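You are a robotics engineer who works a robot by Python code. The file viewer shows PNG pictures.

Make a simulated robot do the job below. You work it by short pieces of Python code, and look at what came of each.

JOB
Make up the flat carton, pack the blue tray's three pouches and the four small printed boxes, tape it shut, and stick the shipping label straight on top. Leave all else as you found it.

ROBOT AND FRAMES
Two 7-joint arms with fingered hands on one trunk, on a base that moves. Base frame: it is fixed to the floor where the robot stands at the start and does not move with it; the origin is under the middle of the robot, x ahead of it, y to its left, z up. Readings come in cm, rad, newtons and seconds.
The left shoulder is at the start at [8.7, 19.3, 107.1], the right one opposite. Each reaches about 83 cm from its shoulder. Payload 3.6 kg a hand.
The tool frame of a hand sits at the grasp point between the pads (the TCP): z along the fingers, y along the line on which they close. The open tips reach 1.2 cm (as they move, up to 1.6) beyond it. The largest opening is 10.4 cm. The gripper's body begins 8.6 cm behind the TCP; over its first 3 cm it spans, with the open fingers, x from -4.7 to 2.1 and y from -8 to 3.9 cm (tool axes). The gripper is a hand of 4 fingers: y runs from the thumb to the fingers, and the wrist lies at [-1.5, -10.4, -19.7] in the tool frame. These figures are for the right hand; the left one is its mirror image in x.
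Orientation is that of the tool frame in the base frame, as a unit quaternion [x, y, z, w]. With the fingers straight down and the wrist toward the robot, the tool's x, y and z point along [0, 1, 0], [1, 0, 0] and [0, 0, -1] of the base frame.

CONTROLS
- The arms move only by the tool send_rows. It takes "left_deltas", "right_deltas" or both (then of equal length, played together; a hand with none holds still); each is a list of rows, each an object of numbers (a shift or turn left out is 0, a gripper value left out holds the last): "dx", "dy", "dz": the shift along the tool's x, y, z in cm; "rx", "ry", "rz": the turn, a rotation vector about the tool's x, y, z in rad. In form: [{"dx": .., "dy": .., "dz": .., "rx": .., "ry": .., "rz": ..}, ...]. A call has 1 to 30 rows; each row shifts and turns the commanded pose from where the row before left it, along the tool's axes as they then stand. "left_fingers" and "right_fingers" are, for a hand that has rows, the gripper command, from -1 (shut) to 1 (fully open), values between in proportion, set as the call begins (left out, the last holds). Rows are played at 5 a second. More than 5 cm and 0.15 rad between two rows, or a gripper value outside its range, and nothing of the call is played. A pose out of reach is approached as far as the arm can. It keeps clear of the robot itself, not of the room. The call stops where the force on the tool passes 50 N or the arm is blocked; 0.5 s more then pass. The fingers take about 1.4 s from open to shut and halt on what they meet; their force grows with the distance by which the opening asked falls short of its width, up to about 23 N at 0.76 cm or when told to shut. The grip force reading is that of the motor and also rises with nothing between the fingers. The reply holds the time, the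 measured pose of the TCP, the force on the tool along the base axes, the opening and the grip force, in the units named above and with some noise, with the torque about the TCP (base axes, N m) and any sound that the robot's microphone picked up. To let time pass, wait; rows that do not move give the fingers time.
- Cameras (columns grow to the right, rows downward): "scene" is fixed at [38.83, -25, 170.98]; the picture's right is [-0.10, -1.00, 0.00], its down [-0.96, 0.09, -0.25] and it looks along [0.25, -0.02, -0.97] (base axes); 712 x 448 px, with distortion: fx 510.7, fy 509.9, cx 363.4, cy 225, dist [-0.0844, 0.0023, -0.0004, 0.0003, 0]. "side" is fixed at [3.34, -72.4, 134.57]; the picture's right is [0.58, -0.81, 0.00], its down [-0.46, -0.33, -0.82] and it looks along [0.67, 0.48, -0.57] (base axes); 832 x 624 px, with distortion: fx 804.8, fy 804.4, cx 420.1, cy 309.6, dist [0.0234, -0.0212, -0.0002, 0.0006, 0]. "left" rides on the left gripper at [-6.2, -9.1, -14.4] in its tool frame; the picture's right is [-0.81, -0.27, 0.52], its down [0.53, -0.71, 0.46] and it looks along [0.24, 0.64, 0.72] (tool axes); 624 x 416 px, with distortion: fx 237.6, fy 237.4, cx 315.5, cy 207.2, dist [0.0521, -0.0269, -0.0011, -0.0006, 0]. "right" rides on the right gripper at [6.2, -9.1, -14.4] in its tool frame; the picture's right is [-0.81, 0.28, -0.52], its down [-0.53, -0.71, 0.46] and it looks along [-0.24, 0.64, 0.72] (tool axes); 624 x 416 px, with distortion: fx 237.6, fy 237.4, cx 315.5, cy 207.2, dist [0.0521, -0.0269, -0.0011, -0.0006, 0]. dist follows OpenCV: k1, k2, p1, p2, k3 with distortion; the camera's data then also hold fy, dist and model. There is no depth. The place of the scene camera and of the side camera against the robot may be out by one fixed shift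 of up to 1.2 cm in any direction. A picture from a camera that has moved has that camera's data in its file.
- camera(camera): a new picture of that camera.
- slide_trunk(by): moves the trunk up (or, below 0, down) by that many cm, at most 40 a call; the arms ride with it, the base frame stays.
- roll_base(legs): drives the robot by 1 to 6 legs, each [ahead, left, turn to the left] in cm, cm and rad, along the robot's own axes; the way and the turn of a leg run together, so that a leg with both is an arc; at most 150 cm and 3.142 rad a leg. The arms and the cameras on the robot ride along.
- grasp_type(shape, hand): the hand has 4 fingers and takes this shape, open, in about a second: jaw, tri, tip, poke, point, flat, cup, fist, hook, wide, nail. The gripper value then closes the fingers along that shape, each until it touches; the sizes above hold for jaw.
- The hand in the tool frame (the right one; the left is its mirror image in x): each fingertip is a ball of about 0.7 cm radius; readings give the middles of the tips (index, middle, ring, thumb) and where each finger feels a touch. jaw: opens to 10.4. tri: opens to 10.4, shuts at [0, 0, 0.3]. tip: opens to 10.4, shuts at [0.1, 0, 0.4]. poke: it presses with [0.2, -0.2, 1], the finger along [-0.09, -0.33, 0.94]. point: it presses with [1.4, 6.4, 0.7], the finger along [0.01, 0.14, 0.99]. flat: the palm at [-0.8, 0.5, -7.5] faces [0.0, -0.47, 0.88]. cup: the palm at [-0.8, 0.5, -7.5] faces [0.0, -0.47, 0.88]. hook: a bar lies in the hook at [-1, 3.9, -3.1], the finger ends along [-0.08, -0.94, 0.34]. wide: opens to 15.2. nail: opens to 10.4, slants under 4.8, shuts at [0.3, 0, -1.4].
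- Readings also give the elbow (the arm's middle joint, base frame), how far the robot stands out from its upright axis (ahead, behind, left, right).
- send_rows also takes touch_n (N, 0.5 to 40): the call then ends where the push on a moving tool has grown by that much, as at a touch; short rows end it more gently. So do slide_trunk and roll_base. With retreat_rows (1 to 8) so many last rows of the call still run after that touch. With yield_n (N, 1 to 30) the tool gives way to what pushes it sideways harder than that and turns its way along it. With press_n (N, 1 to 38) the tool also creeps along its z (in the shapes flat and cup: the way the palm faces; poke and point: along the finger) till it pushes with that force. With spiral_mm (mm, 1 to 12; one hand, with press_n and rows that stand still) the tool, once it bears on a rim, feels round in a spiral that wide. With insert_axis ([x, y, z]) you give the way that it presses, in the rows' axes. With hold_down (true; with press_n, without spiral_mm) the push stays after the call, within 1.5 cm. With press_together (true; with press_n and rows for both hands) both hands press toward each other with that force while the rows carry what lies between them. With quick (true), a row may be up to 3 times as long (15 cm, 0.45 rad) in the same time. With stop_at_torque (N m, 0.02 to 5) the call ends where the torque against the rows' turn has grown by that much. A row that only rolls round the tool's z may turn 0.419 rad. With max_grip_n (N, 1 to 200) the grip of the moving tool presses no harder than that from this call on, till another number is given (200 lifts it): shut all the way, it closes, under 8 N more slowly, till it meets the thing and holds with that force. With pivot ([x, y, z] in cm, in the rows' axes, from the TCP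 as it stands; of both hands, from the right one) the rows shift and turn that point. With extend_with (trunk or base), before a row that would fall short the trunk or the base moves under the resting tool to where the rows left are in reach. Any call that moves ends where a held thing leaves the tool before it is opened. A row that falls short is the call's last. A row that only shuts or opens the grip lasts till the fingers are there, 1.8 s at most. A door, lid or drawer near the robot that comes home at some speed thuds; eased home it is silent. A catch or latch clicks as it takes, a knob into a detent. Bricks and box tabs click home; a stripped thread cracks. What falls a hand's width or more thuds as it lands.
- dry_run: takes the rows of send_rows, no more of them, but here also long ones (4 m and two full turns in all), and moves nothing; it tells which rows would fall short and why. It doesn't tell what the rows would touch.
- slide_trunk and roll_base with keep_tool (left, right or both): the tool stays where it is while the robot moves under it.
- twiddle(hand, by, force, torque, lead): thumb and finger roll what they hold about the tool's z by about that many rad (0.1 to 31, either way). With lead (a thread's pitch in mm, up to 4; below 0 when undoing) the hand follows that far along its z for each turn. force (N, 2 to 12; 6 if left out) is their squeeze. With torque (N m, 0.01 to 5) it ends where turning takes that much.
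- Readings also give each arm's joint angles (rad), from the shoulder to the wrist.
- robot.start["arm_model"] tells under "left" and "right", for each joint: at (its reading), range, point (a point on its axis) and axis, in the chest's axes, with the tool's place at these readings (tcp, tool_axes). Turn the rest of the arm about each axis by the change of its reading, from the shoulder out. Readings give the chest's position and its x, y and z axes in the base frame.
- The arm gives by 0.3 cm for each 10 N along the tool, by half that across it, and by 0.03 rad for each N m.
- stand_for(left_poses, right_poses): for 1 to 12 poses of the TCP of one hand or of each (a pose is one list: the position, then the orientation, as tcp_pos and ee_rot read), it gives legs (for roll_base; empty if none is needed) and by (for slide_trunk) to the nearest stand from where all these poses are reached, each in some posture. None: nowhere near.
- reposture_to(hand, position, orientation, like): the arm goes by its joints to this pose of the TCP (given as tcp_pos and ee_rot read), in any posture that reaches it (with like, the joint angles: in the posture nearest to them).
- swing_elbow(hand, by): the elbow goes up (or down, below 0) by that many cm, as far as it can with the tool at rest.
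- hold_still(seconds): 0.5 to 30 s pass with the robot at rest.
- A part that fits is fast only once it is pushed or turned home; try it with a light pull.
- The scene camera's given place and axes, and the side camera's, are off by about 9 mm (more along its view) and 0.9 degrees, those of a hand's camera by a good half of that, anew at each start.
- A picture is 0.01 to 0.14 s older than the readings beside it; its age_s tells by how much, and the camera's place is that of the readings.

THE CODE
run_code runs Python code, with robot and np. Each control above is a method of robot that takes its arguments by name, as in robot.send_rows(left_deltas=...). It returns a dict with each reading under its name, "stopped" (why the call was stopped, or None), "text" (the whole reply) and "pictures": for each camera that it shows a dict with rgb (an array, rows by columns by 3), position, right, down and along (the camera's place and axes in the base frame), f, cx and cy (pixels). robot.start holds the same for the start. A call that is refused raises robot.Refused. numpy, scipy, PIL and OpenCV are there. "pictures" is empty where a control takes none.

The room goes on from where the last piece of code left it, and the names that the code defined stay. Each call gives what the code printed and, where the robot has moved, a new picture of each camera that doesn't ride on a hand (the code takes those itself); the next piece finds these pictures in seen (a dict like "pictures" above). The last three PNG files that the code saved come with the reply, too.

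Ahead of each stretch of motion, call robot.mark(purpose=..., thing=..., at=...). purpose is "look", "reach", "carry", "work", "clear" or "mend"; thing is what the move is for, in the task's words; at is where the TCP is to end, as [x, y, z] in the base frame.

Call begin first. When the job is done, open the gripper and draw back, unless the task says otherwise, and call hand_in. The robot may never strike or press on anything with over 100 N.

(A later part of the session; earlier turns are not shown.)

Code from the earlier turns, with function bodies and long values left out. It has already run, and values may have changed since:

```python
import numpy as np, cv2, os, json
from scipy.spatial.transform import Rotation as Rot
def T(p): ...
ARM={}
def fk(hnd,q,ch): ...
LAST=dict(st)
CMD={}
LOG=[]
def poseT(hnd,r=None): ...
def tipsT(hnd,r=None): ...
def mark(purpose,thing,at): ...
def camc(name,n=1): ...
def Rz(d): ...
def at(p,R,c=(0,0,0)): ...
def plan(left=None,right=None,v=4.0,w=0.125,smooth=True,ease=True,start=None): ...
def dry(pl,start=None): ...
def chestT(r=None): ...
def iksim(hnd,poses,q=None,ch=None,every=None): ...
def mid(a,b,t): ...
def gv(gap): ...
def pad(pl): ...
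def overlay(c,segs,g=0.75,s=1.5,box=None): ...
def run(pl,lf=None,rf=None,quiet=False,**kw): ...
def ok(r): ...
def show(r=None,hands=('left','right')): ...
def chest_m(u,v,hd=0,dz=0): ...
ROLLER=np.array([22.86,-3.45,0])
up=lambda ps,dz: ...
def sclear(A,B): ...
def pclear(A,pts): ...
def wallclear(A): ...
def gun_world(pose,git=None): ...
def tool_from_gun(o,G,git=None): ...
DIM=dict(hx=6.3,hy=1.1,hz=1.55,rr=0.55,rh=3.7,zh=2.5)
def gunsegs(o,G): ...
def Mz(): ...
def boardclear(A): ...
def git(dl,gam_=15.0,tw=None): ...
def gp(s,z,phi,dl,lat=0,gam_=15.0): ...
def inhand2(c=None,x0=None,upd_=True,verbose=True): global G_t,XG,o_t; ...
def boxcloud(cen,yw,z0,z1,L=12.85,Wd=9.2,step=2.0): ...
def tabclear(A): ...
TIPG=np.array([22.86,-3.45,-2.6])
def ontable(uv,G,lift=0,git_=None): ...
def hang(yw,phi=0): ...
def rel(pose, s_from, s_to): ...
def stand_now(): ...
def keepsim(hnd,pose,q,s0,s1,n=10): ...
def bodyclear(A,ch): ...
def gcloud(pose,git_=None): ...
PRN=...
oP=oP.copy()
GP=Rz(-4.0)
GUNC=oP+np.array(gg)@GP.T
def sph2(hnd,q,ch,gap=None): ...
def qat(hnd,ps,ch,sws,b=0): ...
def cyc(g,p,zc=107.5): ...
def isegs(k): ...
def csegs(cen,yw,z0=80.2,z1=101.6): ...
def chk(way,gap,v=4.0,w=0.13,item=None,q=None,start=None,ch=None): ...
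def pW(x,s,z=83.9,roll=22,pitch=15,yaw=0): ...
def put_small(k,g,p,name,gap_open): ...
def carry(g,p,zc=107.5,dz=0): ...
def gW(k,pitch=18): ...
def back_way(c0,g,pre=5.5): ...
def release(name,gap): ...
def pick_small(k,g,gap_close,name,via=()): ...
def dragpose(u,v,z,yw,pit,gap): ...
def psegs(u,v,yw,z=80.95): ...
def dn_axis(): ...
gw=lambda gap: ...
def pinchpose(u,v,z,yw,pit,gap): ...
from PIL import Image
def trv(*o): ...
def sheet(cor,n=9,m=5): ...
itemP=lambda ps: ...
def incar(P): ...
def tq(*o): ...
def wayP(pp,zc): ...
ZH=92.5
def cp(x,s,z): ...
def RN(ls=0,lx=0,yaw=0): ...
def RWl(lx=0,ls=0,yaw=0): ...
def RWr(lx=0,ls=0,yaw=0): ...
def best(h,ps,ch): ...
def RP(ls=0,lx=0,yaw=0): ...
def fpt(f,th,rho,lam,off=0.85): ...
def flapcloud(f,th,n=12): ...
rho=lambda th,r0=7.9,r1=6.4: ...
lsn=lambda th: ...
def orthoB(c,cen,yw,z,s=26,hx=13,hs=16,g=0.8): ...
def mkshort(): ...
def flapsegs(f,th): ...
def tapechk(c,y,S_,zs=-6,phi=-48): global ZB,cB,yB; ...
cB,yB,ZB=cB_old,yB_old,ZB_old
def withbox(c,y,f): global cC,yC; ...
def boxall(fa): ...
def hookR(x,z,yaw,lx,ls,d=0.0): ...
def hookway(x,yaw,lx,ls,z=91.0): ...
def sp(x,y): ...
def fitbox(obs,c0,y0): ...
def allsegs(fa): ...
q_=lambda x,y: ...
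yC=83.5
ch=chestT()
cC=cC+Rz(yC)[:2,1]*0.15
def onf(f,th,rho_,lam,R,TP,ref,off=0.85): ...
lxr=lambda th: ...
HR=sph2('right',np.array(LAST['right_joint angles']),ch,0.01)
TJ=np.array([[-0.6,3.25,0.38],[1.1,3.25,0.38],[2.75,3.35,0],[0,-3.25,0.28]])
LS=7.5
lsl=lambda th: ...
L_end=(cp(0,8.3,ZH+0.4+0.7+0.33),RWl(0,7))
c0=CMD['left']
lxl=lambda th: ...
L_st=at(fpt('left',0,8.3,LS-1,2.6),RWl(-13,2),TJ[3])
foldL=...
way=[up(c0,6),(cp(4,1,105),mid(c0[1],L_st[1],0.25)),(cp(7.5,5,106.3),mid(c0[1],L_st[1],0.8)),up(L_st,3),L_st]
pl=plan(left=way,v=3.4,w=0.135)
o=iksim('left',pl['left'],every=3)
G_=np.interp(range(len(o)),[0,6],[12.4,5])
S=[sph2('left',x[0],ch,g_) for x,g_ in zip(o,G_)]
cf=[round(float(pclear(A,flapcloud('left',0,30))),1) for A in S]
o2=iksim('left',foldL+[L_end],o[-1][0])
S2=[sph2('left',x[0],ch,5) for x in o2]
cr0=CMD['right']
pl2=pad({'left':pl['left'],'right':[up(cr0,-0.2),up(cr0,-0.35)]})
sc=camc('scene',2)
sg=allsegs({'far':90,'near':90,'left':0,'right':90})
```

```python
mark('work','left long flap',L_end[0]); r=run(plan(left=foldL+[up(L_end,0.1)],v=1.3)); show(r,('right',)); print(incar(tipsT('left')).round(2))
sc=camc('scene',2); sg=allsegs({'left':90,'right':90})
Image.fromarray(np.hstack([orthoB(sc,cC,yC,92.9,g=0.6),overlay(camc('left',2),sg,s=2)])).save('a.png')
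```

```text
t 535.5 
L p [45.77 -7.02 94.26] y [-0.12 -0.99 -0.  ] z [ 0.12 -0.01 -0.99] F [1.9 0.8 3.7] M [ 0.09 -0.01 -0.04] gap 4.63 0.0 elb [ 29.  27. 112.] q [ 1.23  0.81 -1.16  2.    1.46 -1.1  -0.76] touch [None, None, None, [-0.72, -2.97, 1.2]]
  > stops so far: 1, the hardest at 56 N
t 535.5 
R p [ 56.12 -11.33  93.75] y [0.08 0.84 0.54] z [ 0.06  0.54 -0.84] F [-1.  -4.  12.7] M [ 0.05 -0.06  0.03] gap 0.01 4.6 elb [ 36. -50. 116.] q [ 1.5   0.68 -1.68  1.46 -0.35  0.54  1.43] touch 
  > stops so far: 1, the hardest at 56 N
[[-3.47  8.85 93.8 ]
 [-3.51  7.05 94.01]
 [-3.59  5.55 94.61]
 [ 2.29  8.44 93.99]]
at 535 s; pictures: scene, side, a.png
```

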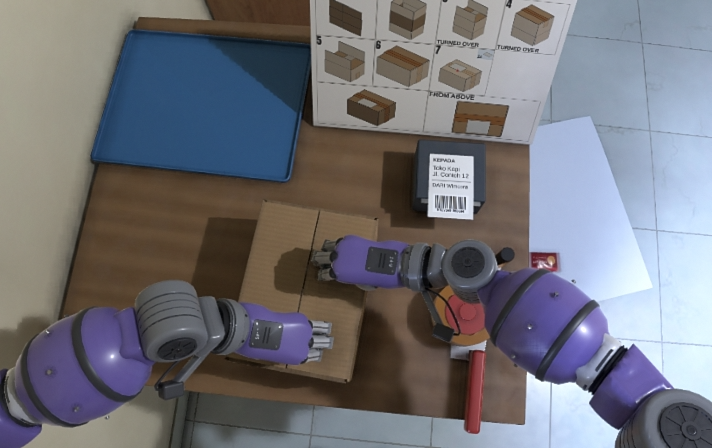

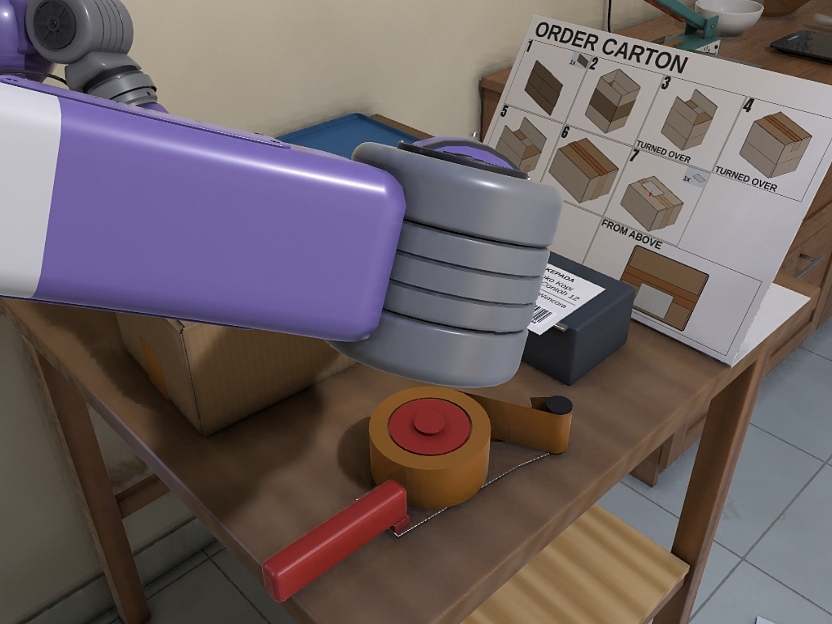

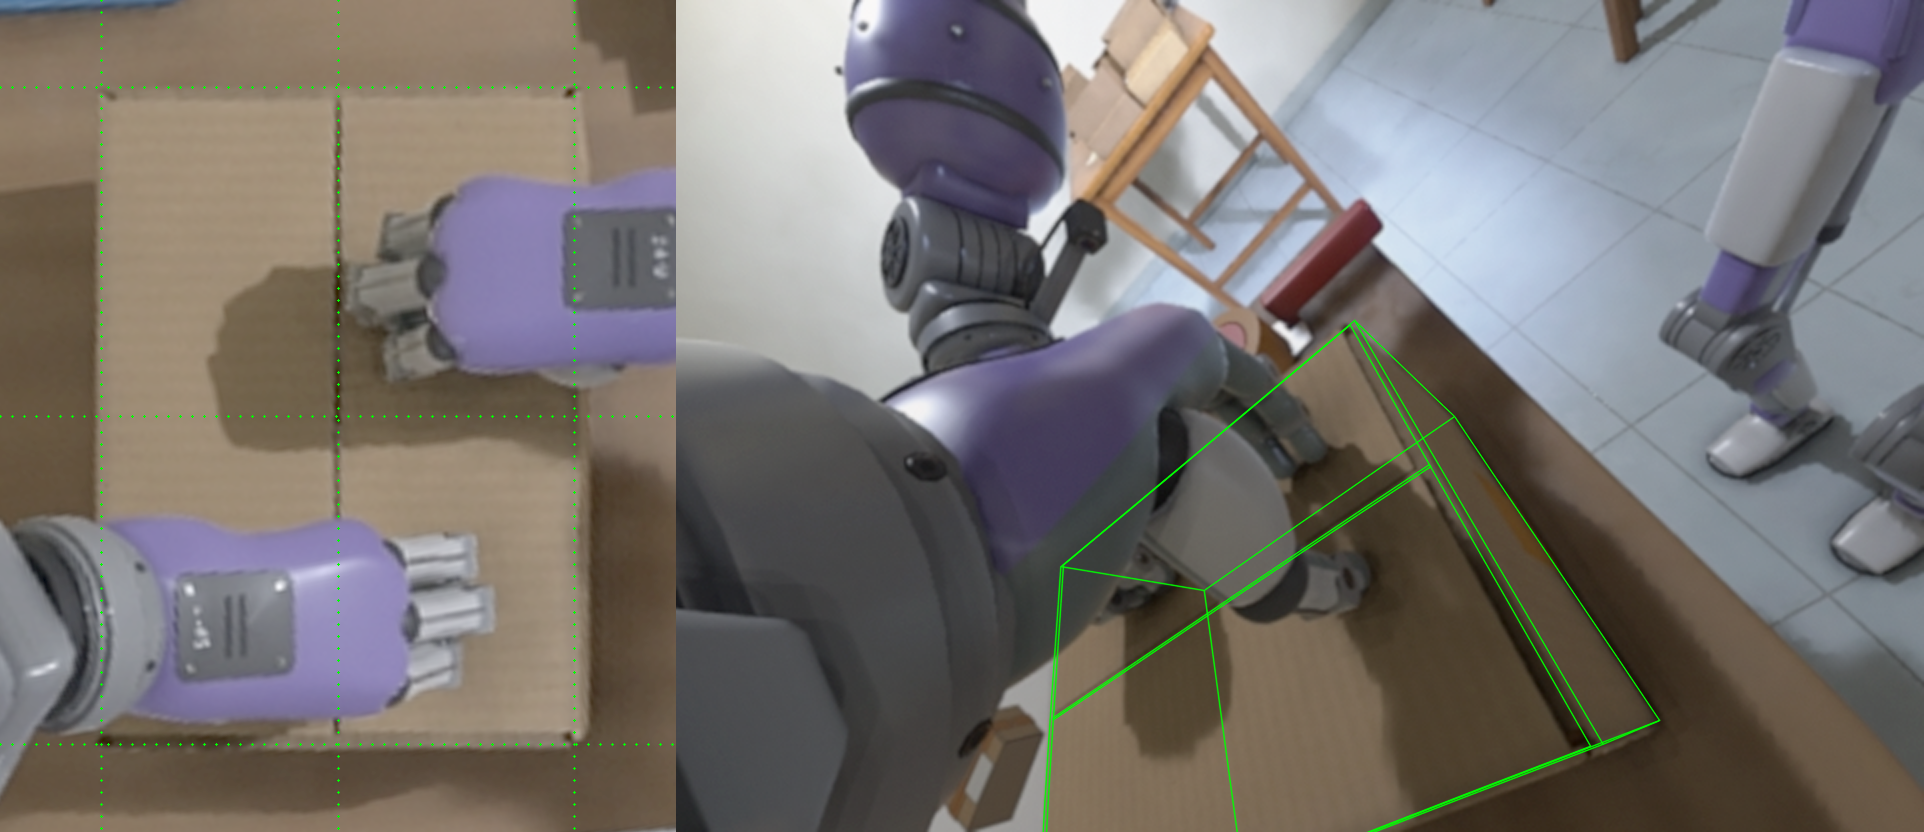

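```python
for i in list(range(85,92))+list(range(100,122)):
    l=LOG[i]; ps=poseT('right',l); F=T(l.get('right_mean force',l['right_force']))@Rz(yB); M=T(l['right_moment'])
    Gb=Rz(yB).T@(ps[1]@git(0,15)[1]); ph=np.degrees(np.arctan2(-Gb[1,0],-Gb[2,0]))
    print(i,l['clock'],'tcp',((ps[0]-[cB[0],cB[1],ZB])@Rz(yB)).round(1),'phi_h %.0f'%ph,'F',F.round(1),'M',(M@Rz(yB)).round(2),l['right_finger_gap'],l['right_grasp_force'],[k is not None for k in (l.get('right_touch') or [])],[x for x in l['text'].split('\n') if 'heard' in x or 'sound' in x],(l.get('stopped') or '')[:40])
print(XG, DIM)
```

```text
85 191.5 tcp [ 35.1  14.8 -19.1] phi_h 74 F [ 0.7 -0.2 -0.1] M [-0.03  0.01  0.01] 6.63 0.1 [] [] 
86 194.0 tcp [ 34.9  15.6 -19.3] phi_h 74 F [0.2 0.1 0.1] M [-0.   -0.02  0.07] 1.45 23.2 [True, True, True, True] [] 
87 195.7 tcp [ 34.9  15.7 -16.3] phi_h 74 F [ 0.3  0.1 -3.1] M [ 0.11  0.17 -0.02] 1.27 22.8 [True, True, True, True] [] 
88 197.5 tcp [ 31.   23.2 -16.3] phi_h 74 F [-0.8 -1.5 -3.4] M [ 0.09  0.16 -0.01] 1.27 22.2 [True, True, True, True] [] 
89 200.9 tcp [26.9 24.4 -1.9] phi_h 33 F [-0.3  0.6 -1.7] M [ 0.07  0.04 -0.01] 1.28 23.0 [True, True, True, True] [] 
90 204.8 tcp [15.2 -8.1 30.3] phi_h -4 F [-0.8  0.2 -3.7] M [ 0.02  0.03 -0.01] 1.25 22.9 [True, True, True, True] [] 
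91 207.7 tcp [  1.2 -17.   30.4] phi_h -5 F [ 0.2 -0.1 -3.7] M [-0.02  0.    0.  ] 1.27 22.8 [True, True, True, True] [] 
100 228.1 tcp [ -0.  -21.8  15. ] phi_h -26 F [-0.1 -2.8 -4. ] M [-0.62  0.02  0.03] 1.27 23.3 [True, True, True, True] [] 
101 231.5 tcp [ -0.1 -21.8  15. ] phi_h -26 F [ 0.1 -2.8 -5.1] M [-0.61 -0.02  0.01] 1.28 23.0 [True, True, True, True] [] 
102 234.5 tcp [  0.3 -32.6   4.2] phi_h -65 F [-0.4 -4.  -4.4] M [-0.61  0.   -0.01] 1.29 22.8 [True, True, True, True] [] 
103 236.4 tcp [  0.2 -31.9   3.9] phi_h -65 F [ 0.1 -6.1 -3.8] M [-0.8  0.   0. ] 1.3 22.9 [True, True, True, True] ['heard: rip'] 
104 238.3 tcp [  0.2 -32.    5.2] phi_h -65 F [ 0.2 -3.5 -4.4] M [-0.7   0.    0.01] 1.35 23.2 [True, True, True, True] [] 
105 240.6 tcp [  0.3 -31.7   8.1] phi_h -65 F [ 0.  -4.2 -4.8] M [-0.81 -0.03  0.01] 1.36 23.5 [True, True, True, True] ['heard: rip'] 
106 241.8 tcp [  0.3 -31.9  10.7] phi_h -65 F [-0.3 -4.9 -4.8] M [-0.78 -0.02  0.03] 1.36 22.7 [True, True, True, True] ['heard: rip'] 
107 245.5 tcp [  0.2 -12.4  23. ] phi_h 16 F [ 0.3 -0.1 -3.8] M [ 0.1  -0.04 -0.03] 1.3 22.9 [True, True, True, True] [] 
108 250.6 tcp [  0.2 -12.4  23. ] phi_h 16 F [ 0.  -0.5 -4. ] M [ 0.14  0.   -0.03] 1.22 23.1 [True, True, True, True] [] 
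109 252.0 tcp [ 0.5 -5.  21. ] phi_h 21 F [-1.2 -2.7 -2.9] M [-0.31 -0.02 -0.06] 1.21 22.7 [True, True, True, True] [] 
110 253.1 tcp [ 0.5 -5.4 21.7] phi_h 18 F [ 0.  -1.9  0.1] M [-0.49 -0.05  0.03] 1.19 22.9 [True, True, True, True] ['heard: rip'] 
111 254.8 tcp [ 0.3 -0.2 21.5] phi_h 18 F [ 0.2 -0.1  4.6] M [-0.62  0.06  0.01] 1.14 22.9 [True, True, True, True] ['heard: rip'] 
112 256.9 tcp [ 0.2 -0.3 21.8] phi_h 18 F [0.5 0.  4.9] M [-0.58  0.03 -0.01] 1.14 23.1 [True, True, True, True] [] 
113 258.8 tcp [ 0.2 -0.3 21.9] phi_h 19 F [-0.1 -0.7  2.6] M [-0.35 -0.    0.02] 1.19 22.9 [True, True, True, True] ['heard: rip'] stopped in row 6 (left hand): the force 
114 263.1 tcp [ 0.3 25.1 17.5] phi_h 38 F [-0.5 -0.4  1.3] M [-0.49  0.06  0.02] 1.2 22.8 [True, True, True, True] ['heard: rip, rip, rip'] 
115 267.8 tcp [ 0.2 33.5 -3.8] phi_h 103 F [-0.4  1.6 -2. ] M [-0.29  0.04  0.03] 1.23 22.8 [True, True, True, True] [] 
116 269.9 tcp [ 0.3 34.3 -8.2] phi_h 114 F [ 0.   0.1 -4.2] M [0.3  0.01 0.02] 1.07 22.6 [True, True, False, True] ['heard: rip, snap'] 
117 275.0 tcp [-3.7 27.1  7.4] phi_h 20 F [ 1.  -1.  -3.2] M [ 0.18 -0.01  0.  ] 1.26 23.3 [True, True, True, True] [] 
118 279.0 tcp [-19.5  -4.    7.1] phi_h 2 F [-0.6  0.8 -4.2] M [0. 0. 0.] 1.24 22.9 [True, True, True, True] [] 
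119 281.0 tcp [-29.2 -20.8   6.9] phi_h 2 F [ 0.2 -0.7 -4. ] M [-0.02 -0.04  0.01] 1.26 23.2 [True, True, True, True] [] 
120 282.1 tcp [-29.2 -20.9   3.5] phi_h 2 F [-0.4  0.3 -4.5] M [-0.01 -0.06 -0.02] 1.27 23.3 [True, True, True, True] [] 
121 288.1 tcp [-27.3   5.5 -19.2] phi_h 88 F [ 0.5 -1.5  1.6] M [ 0.01 -0.06 -0.06] 1.26 23.3 [True, True, True, True] [] 
[-0.76 -0.8  -0.07 -0.01  0.23  0.2 ] {'hx': np.float64(6.423920641948688), 'hy': 1.1, 'hz': np.float64(1.7032609721684853), 'rr': np.float64(0.5447410499700809), 'rh': np.float64(3.6002826335642037), 'zh': np.float64(2.515509824299068)}
at 535 s; pictures: none, as the robot has not moved
```

```python
sc=camc('scene',3); sd=camc('side',3); sg=gunsegs(oP,GP)
a=overlay(sc,sg,s=4,box=(410,240,540,445)); b=overlay(sd,sg,s=3.4,box=(240,380,600,621)); Image.fromarray(np.hstack([a[:815],b[:815]])).save('a.png')
```

```text
at 535 s; pictures: a.png
```

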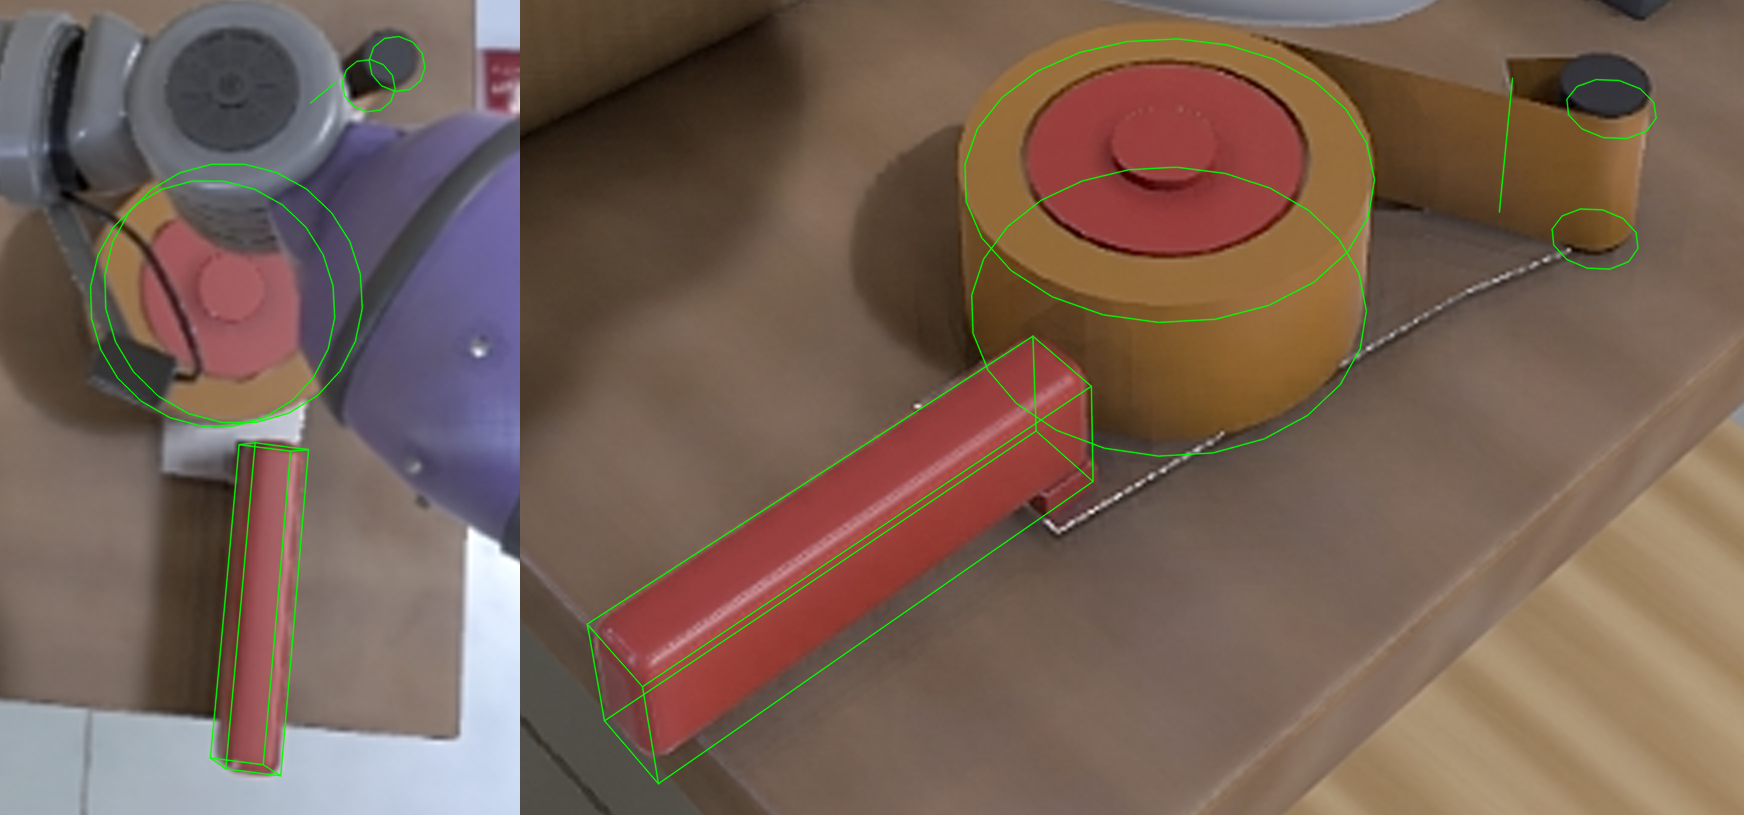

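```python
cB=cC.copy(); yB=yC; ZB=92.9; ch=chestT(); B1=stand_now(); B3=(17.5,-15,13,B1[3]); ch3=chest_m(*B3)
CB=boxcloud(cB,yB,80,ZB); g15=git(0,15,0); oG=oP+[0,0.1,0.1]; gG=tool_from_gun(oG,GP,g15); print(gG[0],gG[1].round(2))
c0=CMD['right']; way=[up(c0,4.5),(np.array([49,-28,98.]),mid(c0[1],gG[1],0.6)),up(gG,7),up(gG,0.0)]
pl=plan(right=way,v=3.6); o=iksim('right',pl['right'],every=4); HL=sph2('left',np.array(LAST['left_joint angles']),ch,5)
G_=np.interp(range(len(o)),[0,5],[0.01,6.6]); S=[sph2('right',x[0],ch,g_) for x,g_ in zip(o,G_)]
print('box',[round(float(pclear(A,CB)),1) for A in S],'gun',[round(float(pclear(A,GUNC[:,:3])),1) for A in S],'LR',min(sclear(A,HL) for A in S))
tipuv=(oG+GP@TIPG)[:2]; print(tipuv)
def standway(yh,n=8):
    Gh=hang(yh,-3); return [ontable(tipuv,mid(GP,Gh,t),np.interp(t,[0,0.5,0.75,1],[0.1,0.15,0.5,1.2]),g15) for t in np.linspace(0,1,n+1)[1:]]
for yh in(72,83):
    sw=standway(yh); o2=iksim('right',[x[0] for x in sw],o[-1][0]); print(yh,[x[0][0].round(0).tolist() for x in sw]); print('  prn',[round(float(pclear(gcloud(x[0],g15),PRN)),1) for x in sw],'err',max(x[1] for x in o2),o2[3][0].round(2),o2[-1][0].round(2))
```

```text
[ 42.02 -36.01  82.33] [[-0.96  0.07  0.26]
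 [ 0.06  1.   -0.02]
 [-0.26 -0.   -0.96]]
r 0 [ 1.54  0.69 -1.7   1.49 -0.36  0.52  1.47] err 0.0 elb [ 37. -50. 117.] wr [ 55. -31. 106.]
r 4 [ 1.9   0.97 -2.01  1.84 -0.57  0.44  1.68] err 0.0 elb [ 32. -57. 125.] wr [ 50. -38. 113.]
r 8 [ 2.11  1.33 -2.25  2.11 -1.08  0.5   1.9 ] err 0.0 elb [ 23. -62. 126.] wr [ 42. -45. 114.]
r 12 [ 1.73  1.3  -2.23  2.03 -1.48  0.25  1.99] err 0.0 elb [ 23. -62. 122.] wr [ 38. -46. 103.]
r 13 [ 1.68  1.27 -2.22  1.99 -1.45  0.21  1.94] err 0.0 elb [ 24. -62. 122.] wr [ 38. -46. 102.]
box [0.7, 2.9, 3.0, 4.2, 5.3, 6.2, 8.2, 10.2, 11.9, 13.7, 14.6, 14.7, 14.7, 14.7] gun [13.5, 16.1, 15.8, 13.5, 11.5, 10.7, 10.9, 10.5, 9.2, 8.0, 5.9, 3.1, 2.1, 2.2] LR 5.126598308388266
[ 62.51 -40.82]
72 [[44.0, -33.0, 86.0], [46.0, -32.0, 90.0], [49.0, -31.0, 94.0], [53.0, -32.0, 98.0], [57.0, -34.0, 100.0], [60.0, -37.0, 102.0], [64.0, -40.0, 103.0], [66.0, -44.0, 103.0]]
  prn [7.2, 6.2, 4.4, 2.4, 2.6, 2.7, 4.3, 6.2] err 4.794335567262161e-14 [ 1.56  1.29 -1.73  1.8  -0.3   0.41  2.01] [ 1.45  1.23 -1.6   1.35  0.36  0.47  2.46]
83 [[44.0, -34.0, 86.0], [46.0, -32.0, 91.0], [49.0, -32.0, 94.0], [53.0, -32.0, 98.0], [57.0, -34.0, 100.0], [60.0, -36.0, 102.0], [64.0, -40.0, 103.0], [67.0, -44.0, 103.0]]
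  prn [7.1, 6.2, 4.8, 2.7, 1.9, 2.1, 3.1, 4.9] err 6.026018009294617e-14 [ 1.66  1.26 -1.81  1.73 -0.36  0.54  2.07] [ 1.56  1.1  -1.73  1.08  0.22  0.77  2.59]
at 535 s; pictures: none, as the robot has not moved
```

```python
sw=standway(72); pre=gp(-17.5,6,-12,-3); preB=rel(pre,B3,B1); print(pre[0].round(1),preB[0].round(1))
lift=[(sw[-1][0][0]+[0,0,6],sw[-1][0][1]),(np.array([66,-38,117.]),mid(sw[-1][0][1],preB[1],0.4)),preB]
pl=plan(right=[x[0] for x in sw]+lift,v=3,w=0.11,start={'right':gG}); o2=iksim('right',pl['right'],o[-1][0],every=5)
print('prn',min(pclear(gcloud(p_,g15),PRN) for p_ in pl['right']),'box',min(pclear(gcloud(p_,g15),CB) for p_ in pl['right']),'LR',min(sclear(sph2('right',x[0],ch,1.3),HL) for x in o2))
qL3=keepsim('left',CMD['left'],np.array(LAST['left_joint angles']),B1,B3); print('left at B3',qL3[0].round(2),qL3[2].round(0),qL3[1])
far_=[gp(-18,0,-35,-6),gp(-16.3,-4.5,-55,-8),gp(-14.15,-6.3,-48,-17.5),gp(-14.15,-1.4,-48,-17.5),gp(-13.9,0.5,-38,-6),gp(-13,1.6,-15,4),gp(-12,1.9,8,8)]
o3=iksim('right',far_,o2[-1][0],ch3,every=1)
print('board',[round(float(boardclear(gcloud(p_,git(-10)))),1) for p_ in far_],[round(float(boardclear(sph2('right',x[0],ch3,1.3)[4:])),1) for x in o3],'prn',[round(float(pclear(sph2('right',x[0],ch3,1.3),PRN)),1) for x in o3])
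for B4 in((-6,-16,8,B1[3]),(-4,-14,8,B1[3]),(-6,-13,5,B1[3])):
    ch4=chest_m(*B4); qR=keepsim('right',far_[-1],o3[-1][0],B3,B4); qL4=keepsim('left',CMD['left'],qL3[0],B3,B4); print(B4,'R',qR[0].round(2),round(qR[1],2),'L',qL4[0].round(2),round(qL4[1],2))
    top=[gp(-11.7,1.6,27,-10),gp(0,1.25,29,-9),gp(6,1.25,37,-10.5),gp(11.2,1.25,50,-12),gp(11.7,1.25,70,-12),gp(12.1,1.25,92,-11.5),gp(12.6,1.15,114,-10),gp(13.4,0.6,117,-6),gp(13.8,-5.5,118,-2)]
    pl4=plan(right=top,v=2,w=0.1,start={'right':far_[-1]}); o4=iksim('right',pl4['right'],qR[0],ch4); Q=np.array([k[0] for k in o4]); rg=ARM['right']['rng']; mm=np.minimum(Q-rg[:,0],rg[:,1]-Q); S=[sph2('right',q_,ch4,1.3) for q_ in Q]
    print('   err %.1f m %.2f j%d body %.1f tab %.1f'%(max(k[1] for k in o4),mm.min(),mm.min(0).argmin()+1,min(bodyclear(A,ch4) for A in S),min(tabclear(A) for A in S)),Q[-1].round(2),top[-1][0].round(0),o4[-1][2].round(0),o4[-1][3].round(0),'gun tab %.1f'%tabclear(gcloud(top[-1],git(-2))))
```

```text
[ 79.  -10.2 118.5] [ 68.4 -21.2 118.5]
r 0 [ 1.68  1.27 -2.19  2.   -1.37  0.23  1.92] err 0.0 elb [ 24. -62. 122.] wr [ 38. -46. 102.]
r 5 [ 1.61  1.3  -1.92  1.96 -0.76  0.33  1.9 ] err 0.0 elb [ 23. -62. 122.] wr [ 42. -47. 106.]
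r 10 [ 1.56  1.3  -1.73  1.81 -0.31  0.41  2.01] err 0.0 elb [ 23. -62. 122.] wr [ 46. -50. 109.]
r 15 [ 1.51  1.27 -1.63  1.6   0.03  0.46  2.19] err 0.0 elb [ 24. -62. 121.] wr [ 49. -54. 109.]
r 20 [ 1.46  1.23 -1.6   1.35  0.3   0.49  2.44] err 0.0 elb [ 25. -61. 120.] wr [ 51. -60. 107.]
r 25 [ 2.24  1.3  -2.22  1.6   0.16  0.32  2.89] err 0.0 elb [ 23. -62. 128.] wr [ 51. -57. 119.]
r 30 [ 2.44  1.02 -2.37  1.78  0.69  0.03  2.69] err 0.0 elb [ 29. -58. 134.] wr [ 53. -44. 124.]
r 33 [ 2.28  0.9  -2.14  1.77  0.77 -0.13  2.66] err 0.0 elb [ 33. -55. 133.] wr [ 54. -37. 125.]
prn 2.027824997851397 box 5.182476660340227 LR 17.444694342006727
left at B3 [ 1.17  0.79 -1.24  2.25  1.35 -1.11 -0.66] [ 31.  28. 111.] 3.561245227323459e-08
r 0 [ 2.22  0.43 -2.57  1.15  0.88  0.55  3.  ] err 15.3 elb [ 56. -38. 134.] wr [ 79. -26. 121.]
r 1 [ 1.58  0.17 -2.57  0.03  0.57  1.11  3.  ] err 21.9 elb [ 56. -32. 117.] wr [ 83. -30. 108.]
r 2 [ 1.7   0.26 -2.57  0.33  0.55  1.04  3.  ] err 20.4 elb [ 56. -33. 118.] wr [ 83. -30. 108.]
r 3 [ 2.07  0.34 -2.57  0.91  0.79  0.8   3.  ] err 27.5 elb [ 57. -35. 130.] wr [ 81. -25. 117.]
r 4 [ 2.29  0.48 -2.57  1.34  0.92  0.48  3.  ] err 15.5 elb [ 55. -40. 135.] wr [ 76. -26. 121.]
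r 5 [ 1.73  1.01 -1.61  1.92  0.51 -0.35  2.57] err 0.0 elb [ 50. -53. 123.] wr [ 64. -28. 119.]
r 6 [ 1.3   1.07 -1.29  2.31 -0.27 -0.65  2.69] err 0.0 elb [ 46. -55. 117.] wr [ 53. -27. 117.]
board [5.6, 1.7, 4.5, 6.9, 8.9, 13.2, 18.3] [13.2, 4.1, 4.5, 11.9, 16.2, 22.4, 31.5] prn [26.2, 12.4, 11.3, 23.5, 26.2, 24.9, 27.2]
(-6, -16, 8, np.float64(-1.6699999999999875)) R [ 1.59  0.52 -1.36  1.12 -0.12  0.06  2.62] 0.0 L [ 1.4   0.42 -1.15  1.25  1.65 -1.25 -1.22] 0.0
   err 0.0 m 0.12 j4 body 3.7 tab 11.8 [ 0.7   0.03 -1.88  0.39 -2.5  -1.84  2.77] [21. -4. 81.] [ 12. -31.  97.] [ 19. -23.  70.] gun tab 5.6
(-4, -14, 8, np.float64(-1.6699999999999875)) R [ 1.56  0.62 -1.35  1.27 -0.12  0.01  2.62] 0.0 L [ 1.37  0.44 -1.17  1.37  1.61 -1.22 -1.12] 0.0
   err 0.0 m 0.04 j4 body 1.7 tab 11.4 [ 0.69  0.15 -1.89  0.6  -2.53 -1.79  2.68] [21. -4. 81.] [ 14. -33.  97.] [ 19. -23.  70.] gun tab 5.6
(-6, -13, 5, np.float64(-1.6699999999999875)) R [ 1.6   0.5  -1.37  1.07 -0.11  0.13  2.62] 0.0 L [ 1.38  0.44 -1.15  1.31  1.61 -1.21 -1.13] 0.0
   err 0.0 m 0.11 j4 body 3.7 tab 11.9 [ 0.72  0.07 -1.95  0.43 -2.48 -1.87  2.78] [21. -4. 81.] [ 12. -31.  97.] [ 19. -23.  70.] gun tab 5.6
at 535 s; pictures: none, as the robot has not moved
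```

```python
def simall(sw0,dz,B3xy,B4xy,yh=72,verbose=False,prez=6):
    b1=(B1[0],B1[1],B1[2],dz); b3=B3xy+(dz,); b4=B4xy+(dz,); c1,c3,c4=chest_m(*b1),chest_m(*b3),chest_m(*b4); rg=ARM['right']['rng']
    q0=qat('right',gG,c1,[sw0],1)[0][0]; sw=standway(yh); pre=gp(-17.5,prez,-12,-3); preB=rel(pre,b3,b1)
    lift=[(sw[-1][0][0]+[0,0,6],sw[-1][0][1]),(np.array([66,-38,111.+prez]),mid(sw[-1][0][1],preB[1],0.4)),preB]
    pl=plan(right=[x[0] for x in sw]+lift,v=3,w=0.11,start={'right':gG}); o2=iksim('right',pl['right'],q0,c1)
    o3=iksim('right',plan(right=far_,v=2,w=0.1,start={'right':pre})['right'],o2[-1][0],c3); qR=keepsim('right',far_[-1],o3[-1][0],b3,b4)
    o4=iksim('right',plan(right=top,v=2,w=0.1,start={'right':far_[-1]})['right'],qR[0],c4); out=[]
    for o_,c_ in((o2,c1),(o3,c3),(o4,c4)):
        Q=np.array([k[0] for k in o_]); mm=np.minimum(Q-rg[:,0],rg[:,1]-Q); S=[sph2('right',q_,c_,1.3) for q_ in Q]
        out.append('err %.1f m %.2f j%d dq %.2f body %.1f'%(max(k[1] for k in o_),mm.min(),mm.min(0).argmin()+1,np.abs(np.diff(Q,axis=0)).max(),min(bodyclear(A,c_) for A in S)))
        if verbose: print(Q[::3].round(2))
    qa=keepsim('left',CMD['left'],np.array(LAST['left_joint angles']),B1,b1); qb=keepsim('left',CMD['left'],qa[0],b1,b3); qc=keepsim('left',CMD['left'],qb[0],b3,b4)
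    print(sw0,dz,q0.round(1),'|',' | '.join(out),'| L',qb[0].round(1),qb[2].round(0),qc[0].round(1))
far_=[gp(-17,0,-33,-6),gp(-15.4,-4.5,-52,-8),gp(-14.15,-6.3,-46,-17.5),gp(-14.15,-1.4,-46,-17.5),gp(-13.9,0.5,-38,-6),gp(-13,1.6,-15,4),gp(-12,1.9,8,8)]
for dz in(-1.7,-8):
    for sw0 in(20,40,60,80): simall(sw0,dz,(17.5,-15,13),(-6,-15,8))
```

```text
20 -1.7 [ 0.1  0.4  0.2  2.  -2.1  1.5  1.6] | err 25.5 m 0.00 j2 dq 0.13 body 9.9 | err 36.1 m 0.00 j2 dq 0.17 body 4.6 | err 16.5 m 0.00 j2 dq 0.38 body -12.7 | L [ 1.2  0.8 -1.2  2.2  1.3 -1.1 -0.7] [ 31.  28. 111.] [ 1.4  0.4 -1.2  1.3  1.6 -1.2 -1.2]
40 -1.7 [ 0.1  0.7 -0.   2.  -1.9  1.2  1.8] | err 25.5 m 0.00 j2 dq 0.23 body 12.5 | err 36.1 m 0.00 j2 dq 0.17 body 4.6 | err 16.5 m 0.00 j2 dq 0.38 body -12.7 | L [ 1.2  0.8 -1.2  2.2  1.3 -1.1 -0.7] [ 31.  28. 111.] [ 1.4  0.4 -1.2  1.3  1.6 -1.2 -1.2]
60 -1.7 [ 0.1  0.9 -0.2  2.  -1.8  1.   1.9] | err 0.0 m 0.03 j7 dq 0.38 body 22.4 | err 28.8 m 0.00 j3 dq 0.29 body 18.8 | err 0.0 m 0.10 j4 dq 0.24 body 3.7 | L [ 1.2  0.8 -1.2  2.2  1.3 -1.1 -0.7] [ 31.  28. 111.] [ 1.4  0.4 -1.2  1.3  1.6 -1.2 -1.2]
80 -1.7 [ 0.3  1.2 -0.6  2.  -1.7  0.7  1.9] | err 0.0 m 0.05 j7 dq 0.37 body 24.0 | err 28.8 m 0.00 j3 dq 0.29 body 18.8 | err 0.0 m 0.10 j4 dq 0.24 body 3.7 | L [ 1.2  0.8 -1.2  2.2  1.3 -1.1 -0.7] [ 31.  28. 111.] [ 1.4  0.4 -1.2  1.3  1.6 -1.2 -1.2]
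20 -8 [ 0.2  0.4  0.3  2.2 -2.   1.7  1.8] | err 27.0 m 0.00 j2 dq 0.14 body 13.1 | err 39.1 m 0.00 j2 dq 0.08 body 10.3 | err 24.7 m 0.00 j2 dq 0.51 body -13.2 | L [ 1.4  0.8 -1.1  2.4  1.4 -1.2 -0.5] [ 34.  29. 107.] [ 1.6  0.5 -1.1  1.4  1.6 -1.3 -1. ]
40 -8 [ 0.1  0.7  0.1  2.2 -1.9  1.3  1.9] | err 27.0 m 0.00 j2 dq 0.25 body 13.8 | err 39.1 m 0.00 j2 dq 0.08 body 10.3 | err 24.7 m 0.00 j2 dq 0.51 body -13.2 | L [ 1.4  0.8 -1.1  2.4  1.4 -1.2 -0.5] [ 34.  29. 107.] [ 1.6  0.5 -1.1  1.4  1.6 -1.3 -1. ]
60 -8 [ 0.1  1.  -0.   2.2 -1.8  1.   2. ] | err 14.2 m 0.00 j1 dq 0.45 body 22.1 | err 34.9 m 0.00 j3 dq 0.29 body 18.1 | err 5.8 m 0.00 j4 dq 0.18 body 1.4 | L [ 1.4  0.8 -1.1  2.4  1.4 -1.2 -0.5] [ 34.  29. 107.] [ 1.6  0.5 -1.1  1.4  1.6 -1.3 -1. ]
80 -8 [ 0.2  1.3 -0.3  2.2 -1.7  0.8  2.1] | err 14.2 m 0.00 j1 dq 0.45 body 23.4 | err 34.9 m 0.00 j3 dq 0.29 body 18.1 | err 5.8 m 0.00 j4 dq 0.18 body 1.4 | L [ 1.4  0.8 -1.1  2.4  1.4 -1.2 -0.5] [ 34.  29. 107.] [ 1.6  0.5 -1.1  1.4  1.6 -1.3 -1. ]
at 535 s; pictures: none, as the robot has not moved
```

```python
def jsim(qa,qb,c_,n=12,pr=True):
    out=[]
    for t in np.linspace(0,1,n+1):
        q_=qa+t*(qb-qa); p_,R_=fk('right',q_,c_)[:2]; o_,G_=gun_world((p_,R_),g15); Gc=gcloud((p_,R_),g15)
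        out.append((p_,np.degrees(np.arcsin(G_[2,2])),np.degrees(np.arcsin(G_[2,1])),pclear(Gc,PRN),pclear(Gc,CB),boardclear(Gc),Gc[:,2].min()))
    if pr:
        for x in out: print('   ',x[0].round(0),np.round(x[1:],1))
    return out
c1=chestT(); sw=standway(72); hg=(sw[-1][0][0]+[-1,0,9],sw[-1][0][1])
o2=iksim('right',plan(right=[x[0] for x in sw]+[hg],v=3,w=0.11,start={'right':gG})['right'],o[-1][0],c1); qa=o2[-1][0]; print(qa.round(2))
pre=gp(-17.5,6,-12,-3); preB=rel(pre,B3,B1)
for s_ in(20,35,50,65):
    qb,m_,_=qat('right',preB,c1,[s_],0)[0]; print(s_,qb.round(2),round(m_,2)); out=jsim(qa,qb,c1,8,pr=(s_ in(35,65)))
    o3=iksim('right',plan(right=far_,v=2,w=0.1,start={'right':pre})['right'],qb,ch3); Q=np.array([k[0] for k in o3]); rg=ARM['right']['rng']; mm=np.minimum(Q-rg[:,0],rg[:,1]-Q)
    print('  far err %.1f m %.2f j%d'%(max(k[1] for k in o3),mm.min(),mm.min(0).argmin()+1),Q[len(Q)//3].round(1),Q[-1].round(1))
```

```text
[ 1.89  1.36 -1.89  1.55  0.13  0.38  2.79]
20 [ 1.02  0.35 -0.14  1.77  0.9  -1.23  1.37] 0.75
  far err 0.0 m 0.16 j4 [ 1.3  0.2 -0.1  0.7  1.1 -1.2  1.1] [ 0.5  0.4 -0.2  2.3  0.6 -0.8  1.2]
35 [ 1.09  0.58 -0.38  1.77  1.02 -1.02  1.53] 0.98
    [ 65. -44. 112.] [-0.  -3.   9.3 22.7 21.3 90.1]
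    [ 69. -40. 115.] [-1.2  3.4  6.4 18.2 18.8 93. ]
    [ 72. -36. 118.] [-2.6  6.7  8.5 15.3 17.3 95.5]
    [ 73. -32. 120.] [-3.6  7.  10.3 13.5 16.6 97.3]
    [ 74. -29. 121.] [-3.7  4.8 11.2 11.7 16.7 98.2]
    [ 74. -26. 121.] [-2.9  0.8 11.6  9.4 17.4 98.6]
    [ 73. -24. 120.] [-1.6 -4.4 11.7  6.9 18.8 98.5]
    [ 71. -22. 119.] [ -0.4 -10.   12.7   5.6  20.9  98.3]
    [ 68. -21. 118.] [ -0.3 -15.2  14.6   5.3  23.5  98.1]
  far err 0.0 m 0.16 j4 [ 1.3  0.3 -0.4  0.7  1.4 -1.2  1.1] [ 0.6  0.6 -0.4  2.3  0.4 -0.7  1.5]
50 [ 1.18  0.72 -0.58  1.77  1.09 -0.88  1.64] 1.12
  far err 0.0 m 0.16 j4 [ 1.3  0.4 -0.6  0.7  1.6 -1.1  1.1] [ 0.7  0.7 -0.5  2.3  0.3 -0.7  1.8]
65 [ 1.41  0.89 -0.96  1.77  1.16 -0.65  1.79] 1.21
    [ 65. -44. 112.] [-0.  -3.   9.3 22.7 21.3 90.1]
    [ 68. -42. 114.] [-2.1  0.5  6.7 19.1 19.7 92.4]
    [ 70. -39. 116.] [-3.8  2.   7.4 16.2 18.6 94.2]
    [ 71. -36. 118.] [-4.8  1.6  8.6 13.9 17.9 95.6]
    [ 72. -34. 119.] [-5.  -0.2  9.3 11.5 17.7 96.4]
    [ 73. -31. 119.] [-4.3 -3.2  9.7  8.8 18.1 96.9]
    [ 72. -28. 119.] [-3.  -6.9 10.2  6.1 19.2 97.2]
    [ 71. -24. 119.] [ -1.5 -11.1  11.7   4.9  20.9  97.5]
    [ 68. -21. 118.] [ -0.3 -15.2  14.6   5.3  23.5  98.1]
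  far err 0.0 m 0.16 j4 [ 1.4  0.4 -0.9  0.7  1.9 -1.   1.1] [ 0.9  0.9 -0.8  2.3  0.  -0.6  2.2]
at 535 s; pictures: none, as the robot has not moved
```

```python
c0=CMD['right']; cl0=CMD['left']
mark('work','carton top flaps',up(cl0,-0.7)[0]); r=run({'left':[up(cl0,-0.3),up(cl0,-0.6),up(cl0,-0.7)]}); print(incar(tipsT('left')).round(2))
way=[up(c0,5),(np.array([49,-28,98.5]),mid(c0[1],gG[1],0.6)),up(gG,7.5),up(gG,4.5)]; pl=plan(right=way,v=3.6)
r=dry(pl); assert 'every row is in reach' in r['text']
mark('reach','tape gun',gG[0]); ok(run(pl,rf=gv(6.6))); show(None,('left',))
cr=camc('right',2); sc=camc('scene',2)
Image.fromarray(np.hstack([orthoB(sc,cC,yC,92.9,g=0.6),overlay(cr,gunsegs(oG,GP),s=2)])).save('a.png')
```

```text
off left [ 0.05 -0.42  0.8 ] 0.012
t 536.6 
L p [45.8  -7.15 94.13] y [-0.12 -0.99  0.01] z [ 0.12 -0.03 -0.99] F [-1.9 -2.4 18.3] M [0.09 0.11 0.12] gap 4.84 0.0 elb [ 29.  27. 112.] q [ 1.22  0.81 -1.15  2.    1.47 -1.08 -0.76] touch [[-0.86, 3.19, 1.16], None, None, [-0.67, -3.33, 1.25]]
  > stops so far: 1, the hardest at 56 N
[[-3.42  8.71 93.71]
 [-3.63  7.01 93.93]
 [-3.7   5.5  94.54]
 [ 2.59  8.27 93.72]]
every row is in reach
t 539.7 
R p [ 42.06 -36.21  86.9 ] y [0.06 1.   0.  ] z [ 0.26 -0.02 -0.96] F [-0.4 -0.8  0. ] M [ 0.04 -0.    0.01] gap 6.62 0.2 elb [ 21. -63. 123.] q [ 1.74  1.38 -2.14  2.1  -1.48  0.37  2.  ] touch 
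  > stops so far: 1, the hardest at 56 N
t 539.7 
L p [45.87 -6.98 94.11] y [-0.12 -0.99  0.01] z [ 0.12 -0.02 -0.99] F [-0.4  3.8 17.1] M [ 0.    0.1  -0.06] gap 5.13 0.0 elb [ 29.  27. 113.] q [ 1.22  0.82 -1.15  2.    1.47 -1.08 -0.77] touch [[-0.96, 3.5, 1.13], None, None, [-0.23, -3.82, 1.25]]
  > stops so far: 1, the hardest at 56 N
at 540 s; pictures: scene, side, a.png
```

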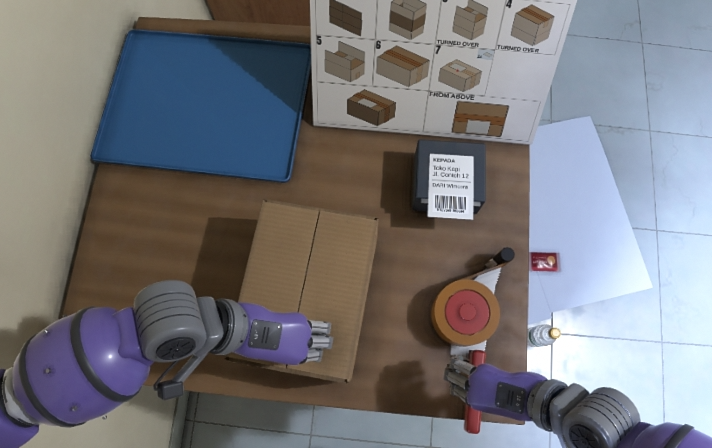

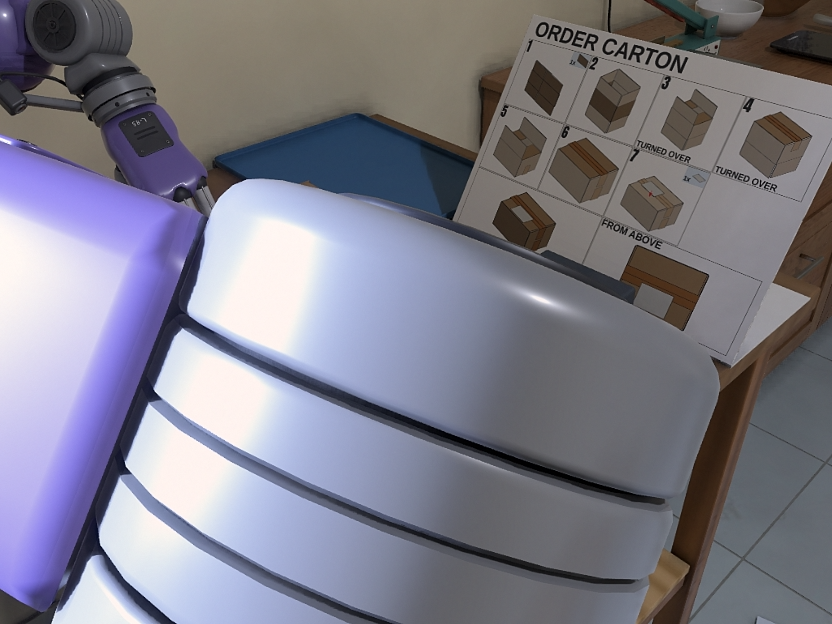

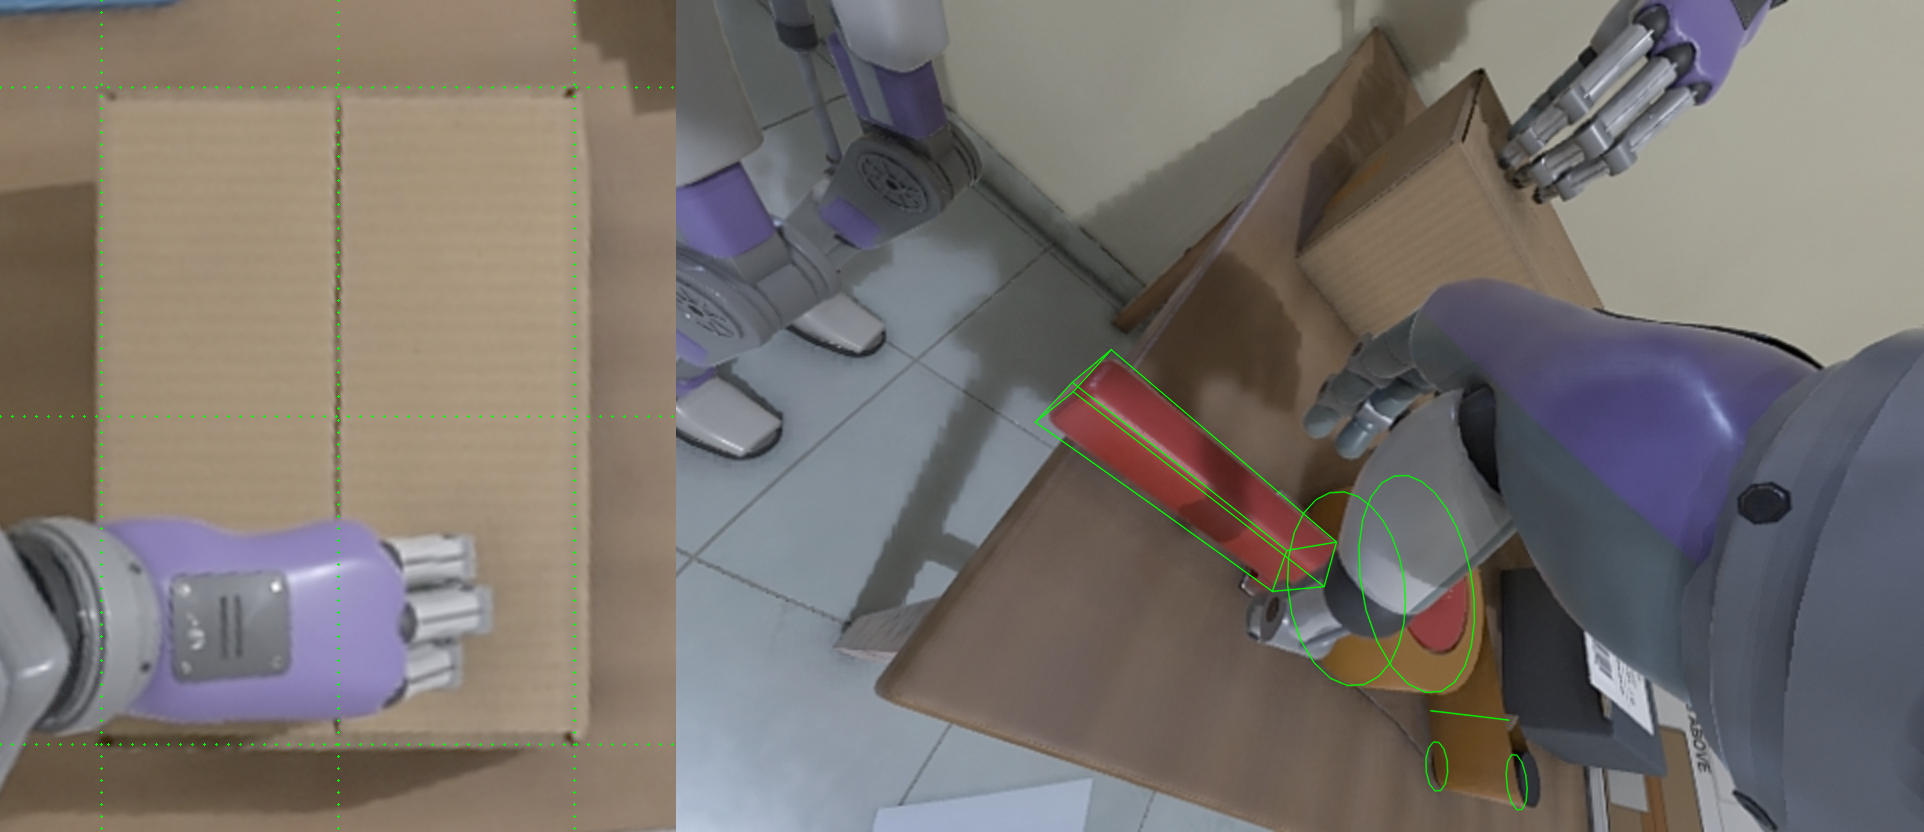

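```python
CMD['right']=poseT('right'); gG=tool_from_gun(oG+[0.1,0,0.1],GP,g15); r=run(plan(right=[gG],v=1.8))
g=inhand2(upd_=False); print('old roller in tool',(g15[0]+g15[1]@ROLLER).round(2)); print(tipsT('right'))
o_,G_=gun_world(poseT('right'),g); print(o_.round(2),Rot.from_matrix(G_).as_euler('ZYX',degrees=True).round(1))
Image.fromarray(overlay(camc('right',2),gunsegs(o_,G_),s=2.2)).save('a.png')
```

```text
t 541.1 
R p [ 42.07 -35.88  82.53] y [ 0.07  1.   -0.01] z [ 0.26 -0.03 -0.96] F [0.  1.  0.8] M [ 0.01 -0.05 -0.02] gap 6.62 0.1 elb [ 23. -62. 121.] q [ 1.6   1.29 -2.11  2.   -1.54  0.26  2.02] touch 
  > stops so far: 1, the hardest at 56 N
in hand: shift [-0.32 -0.17  0.04] turn xyz [-0.5 15.1 -0.5] med 0.021 n 61 27 roller in tool [-20.21  -3.39   5.29]
old roller in tool [-20.09  -3.44   5.25]
[[ 41.76 -31.77  81.91]
 [ 43.52 -32.01  82.38]
 [ 45.02 -32.06  83.24]
 [ 41.85 -40.    82.31]]
[ 40.08 -35.83  82.84] [-3.6  0.1  0.1]
at 541 s; pictures: scene, side, a.png
```

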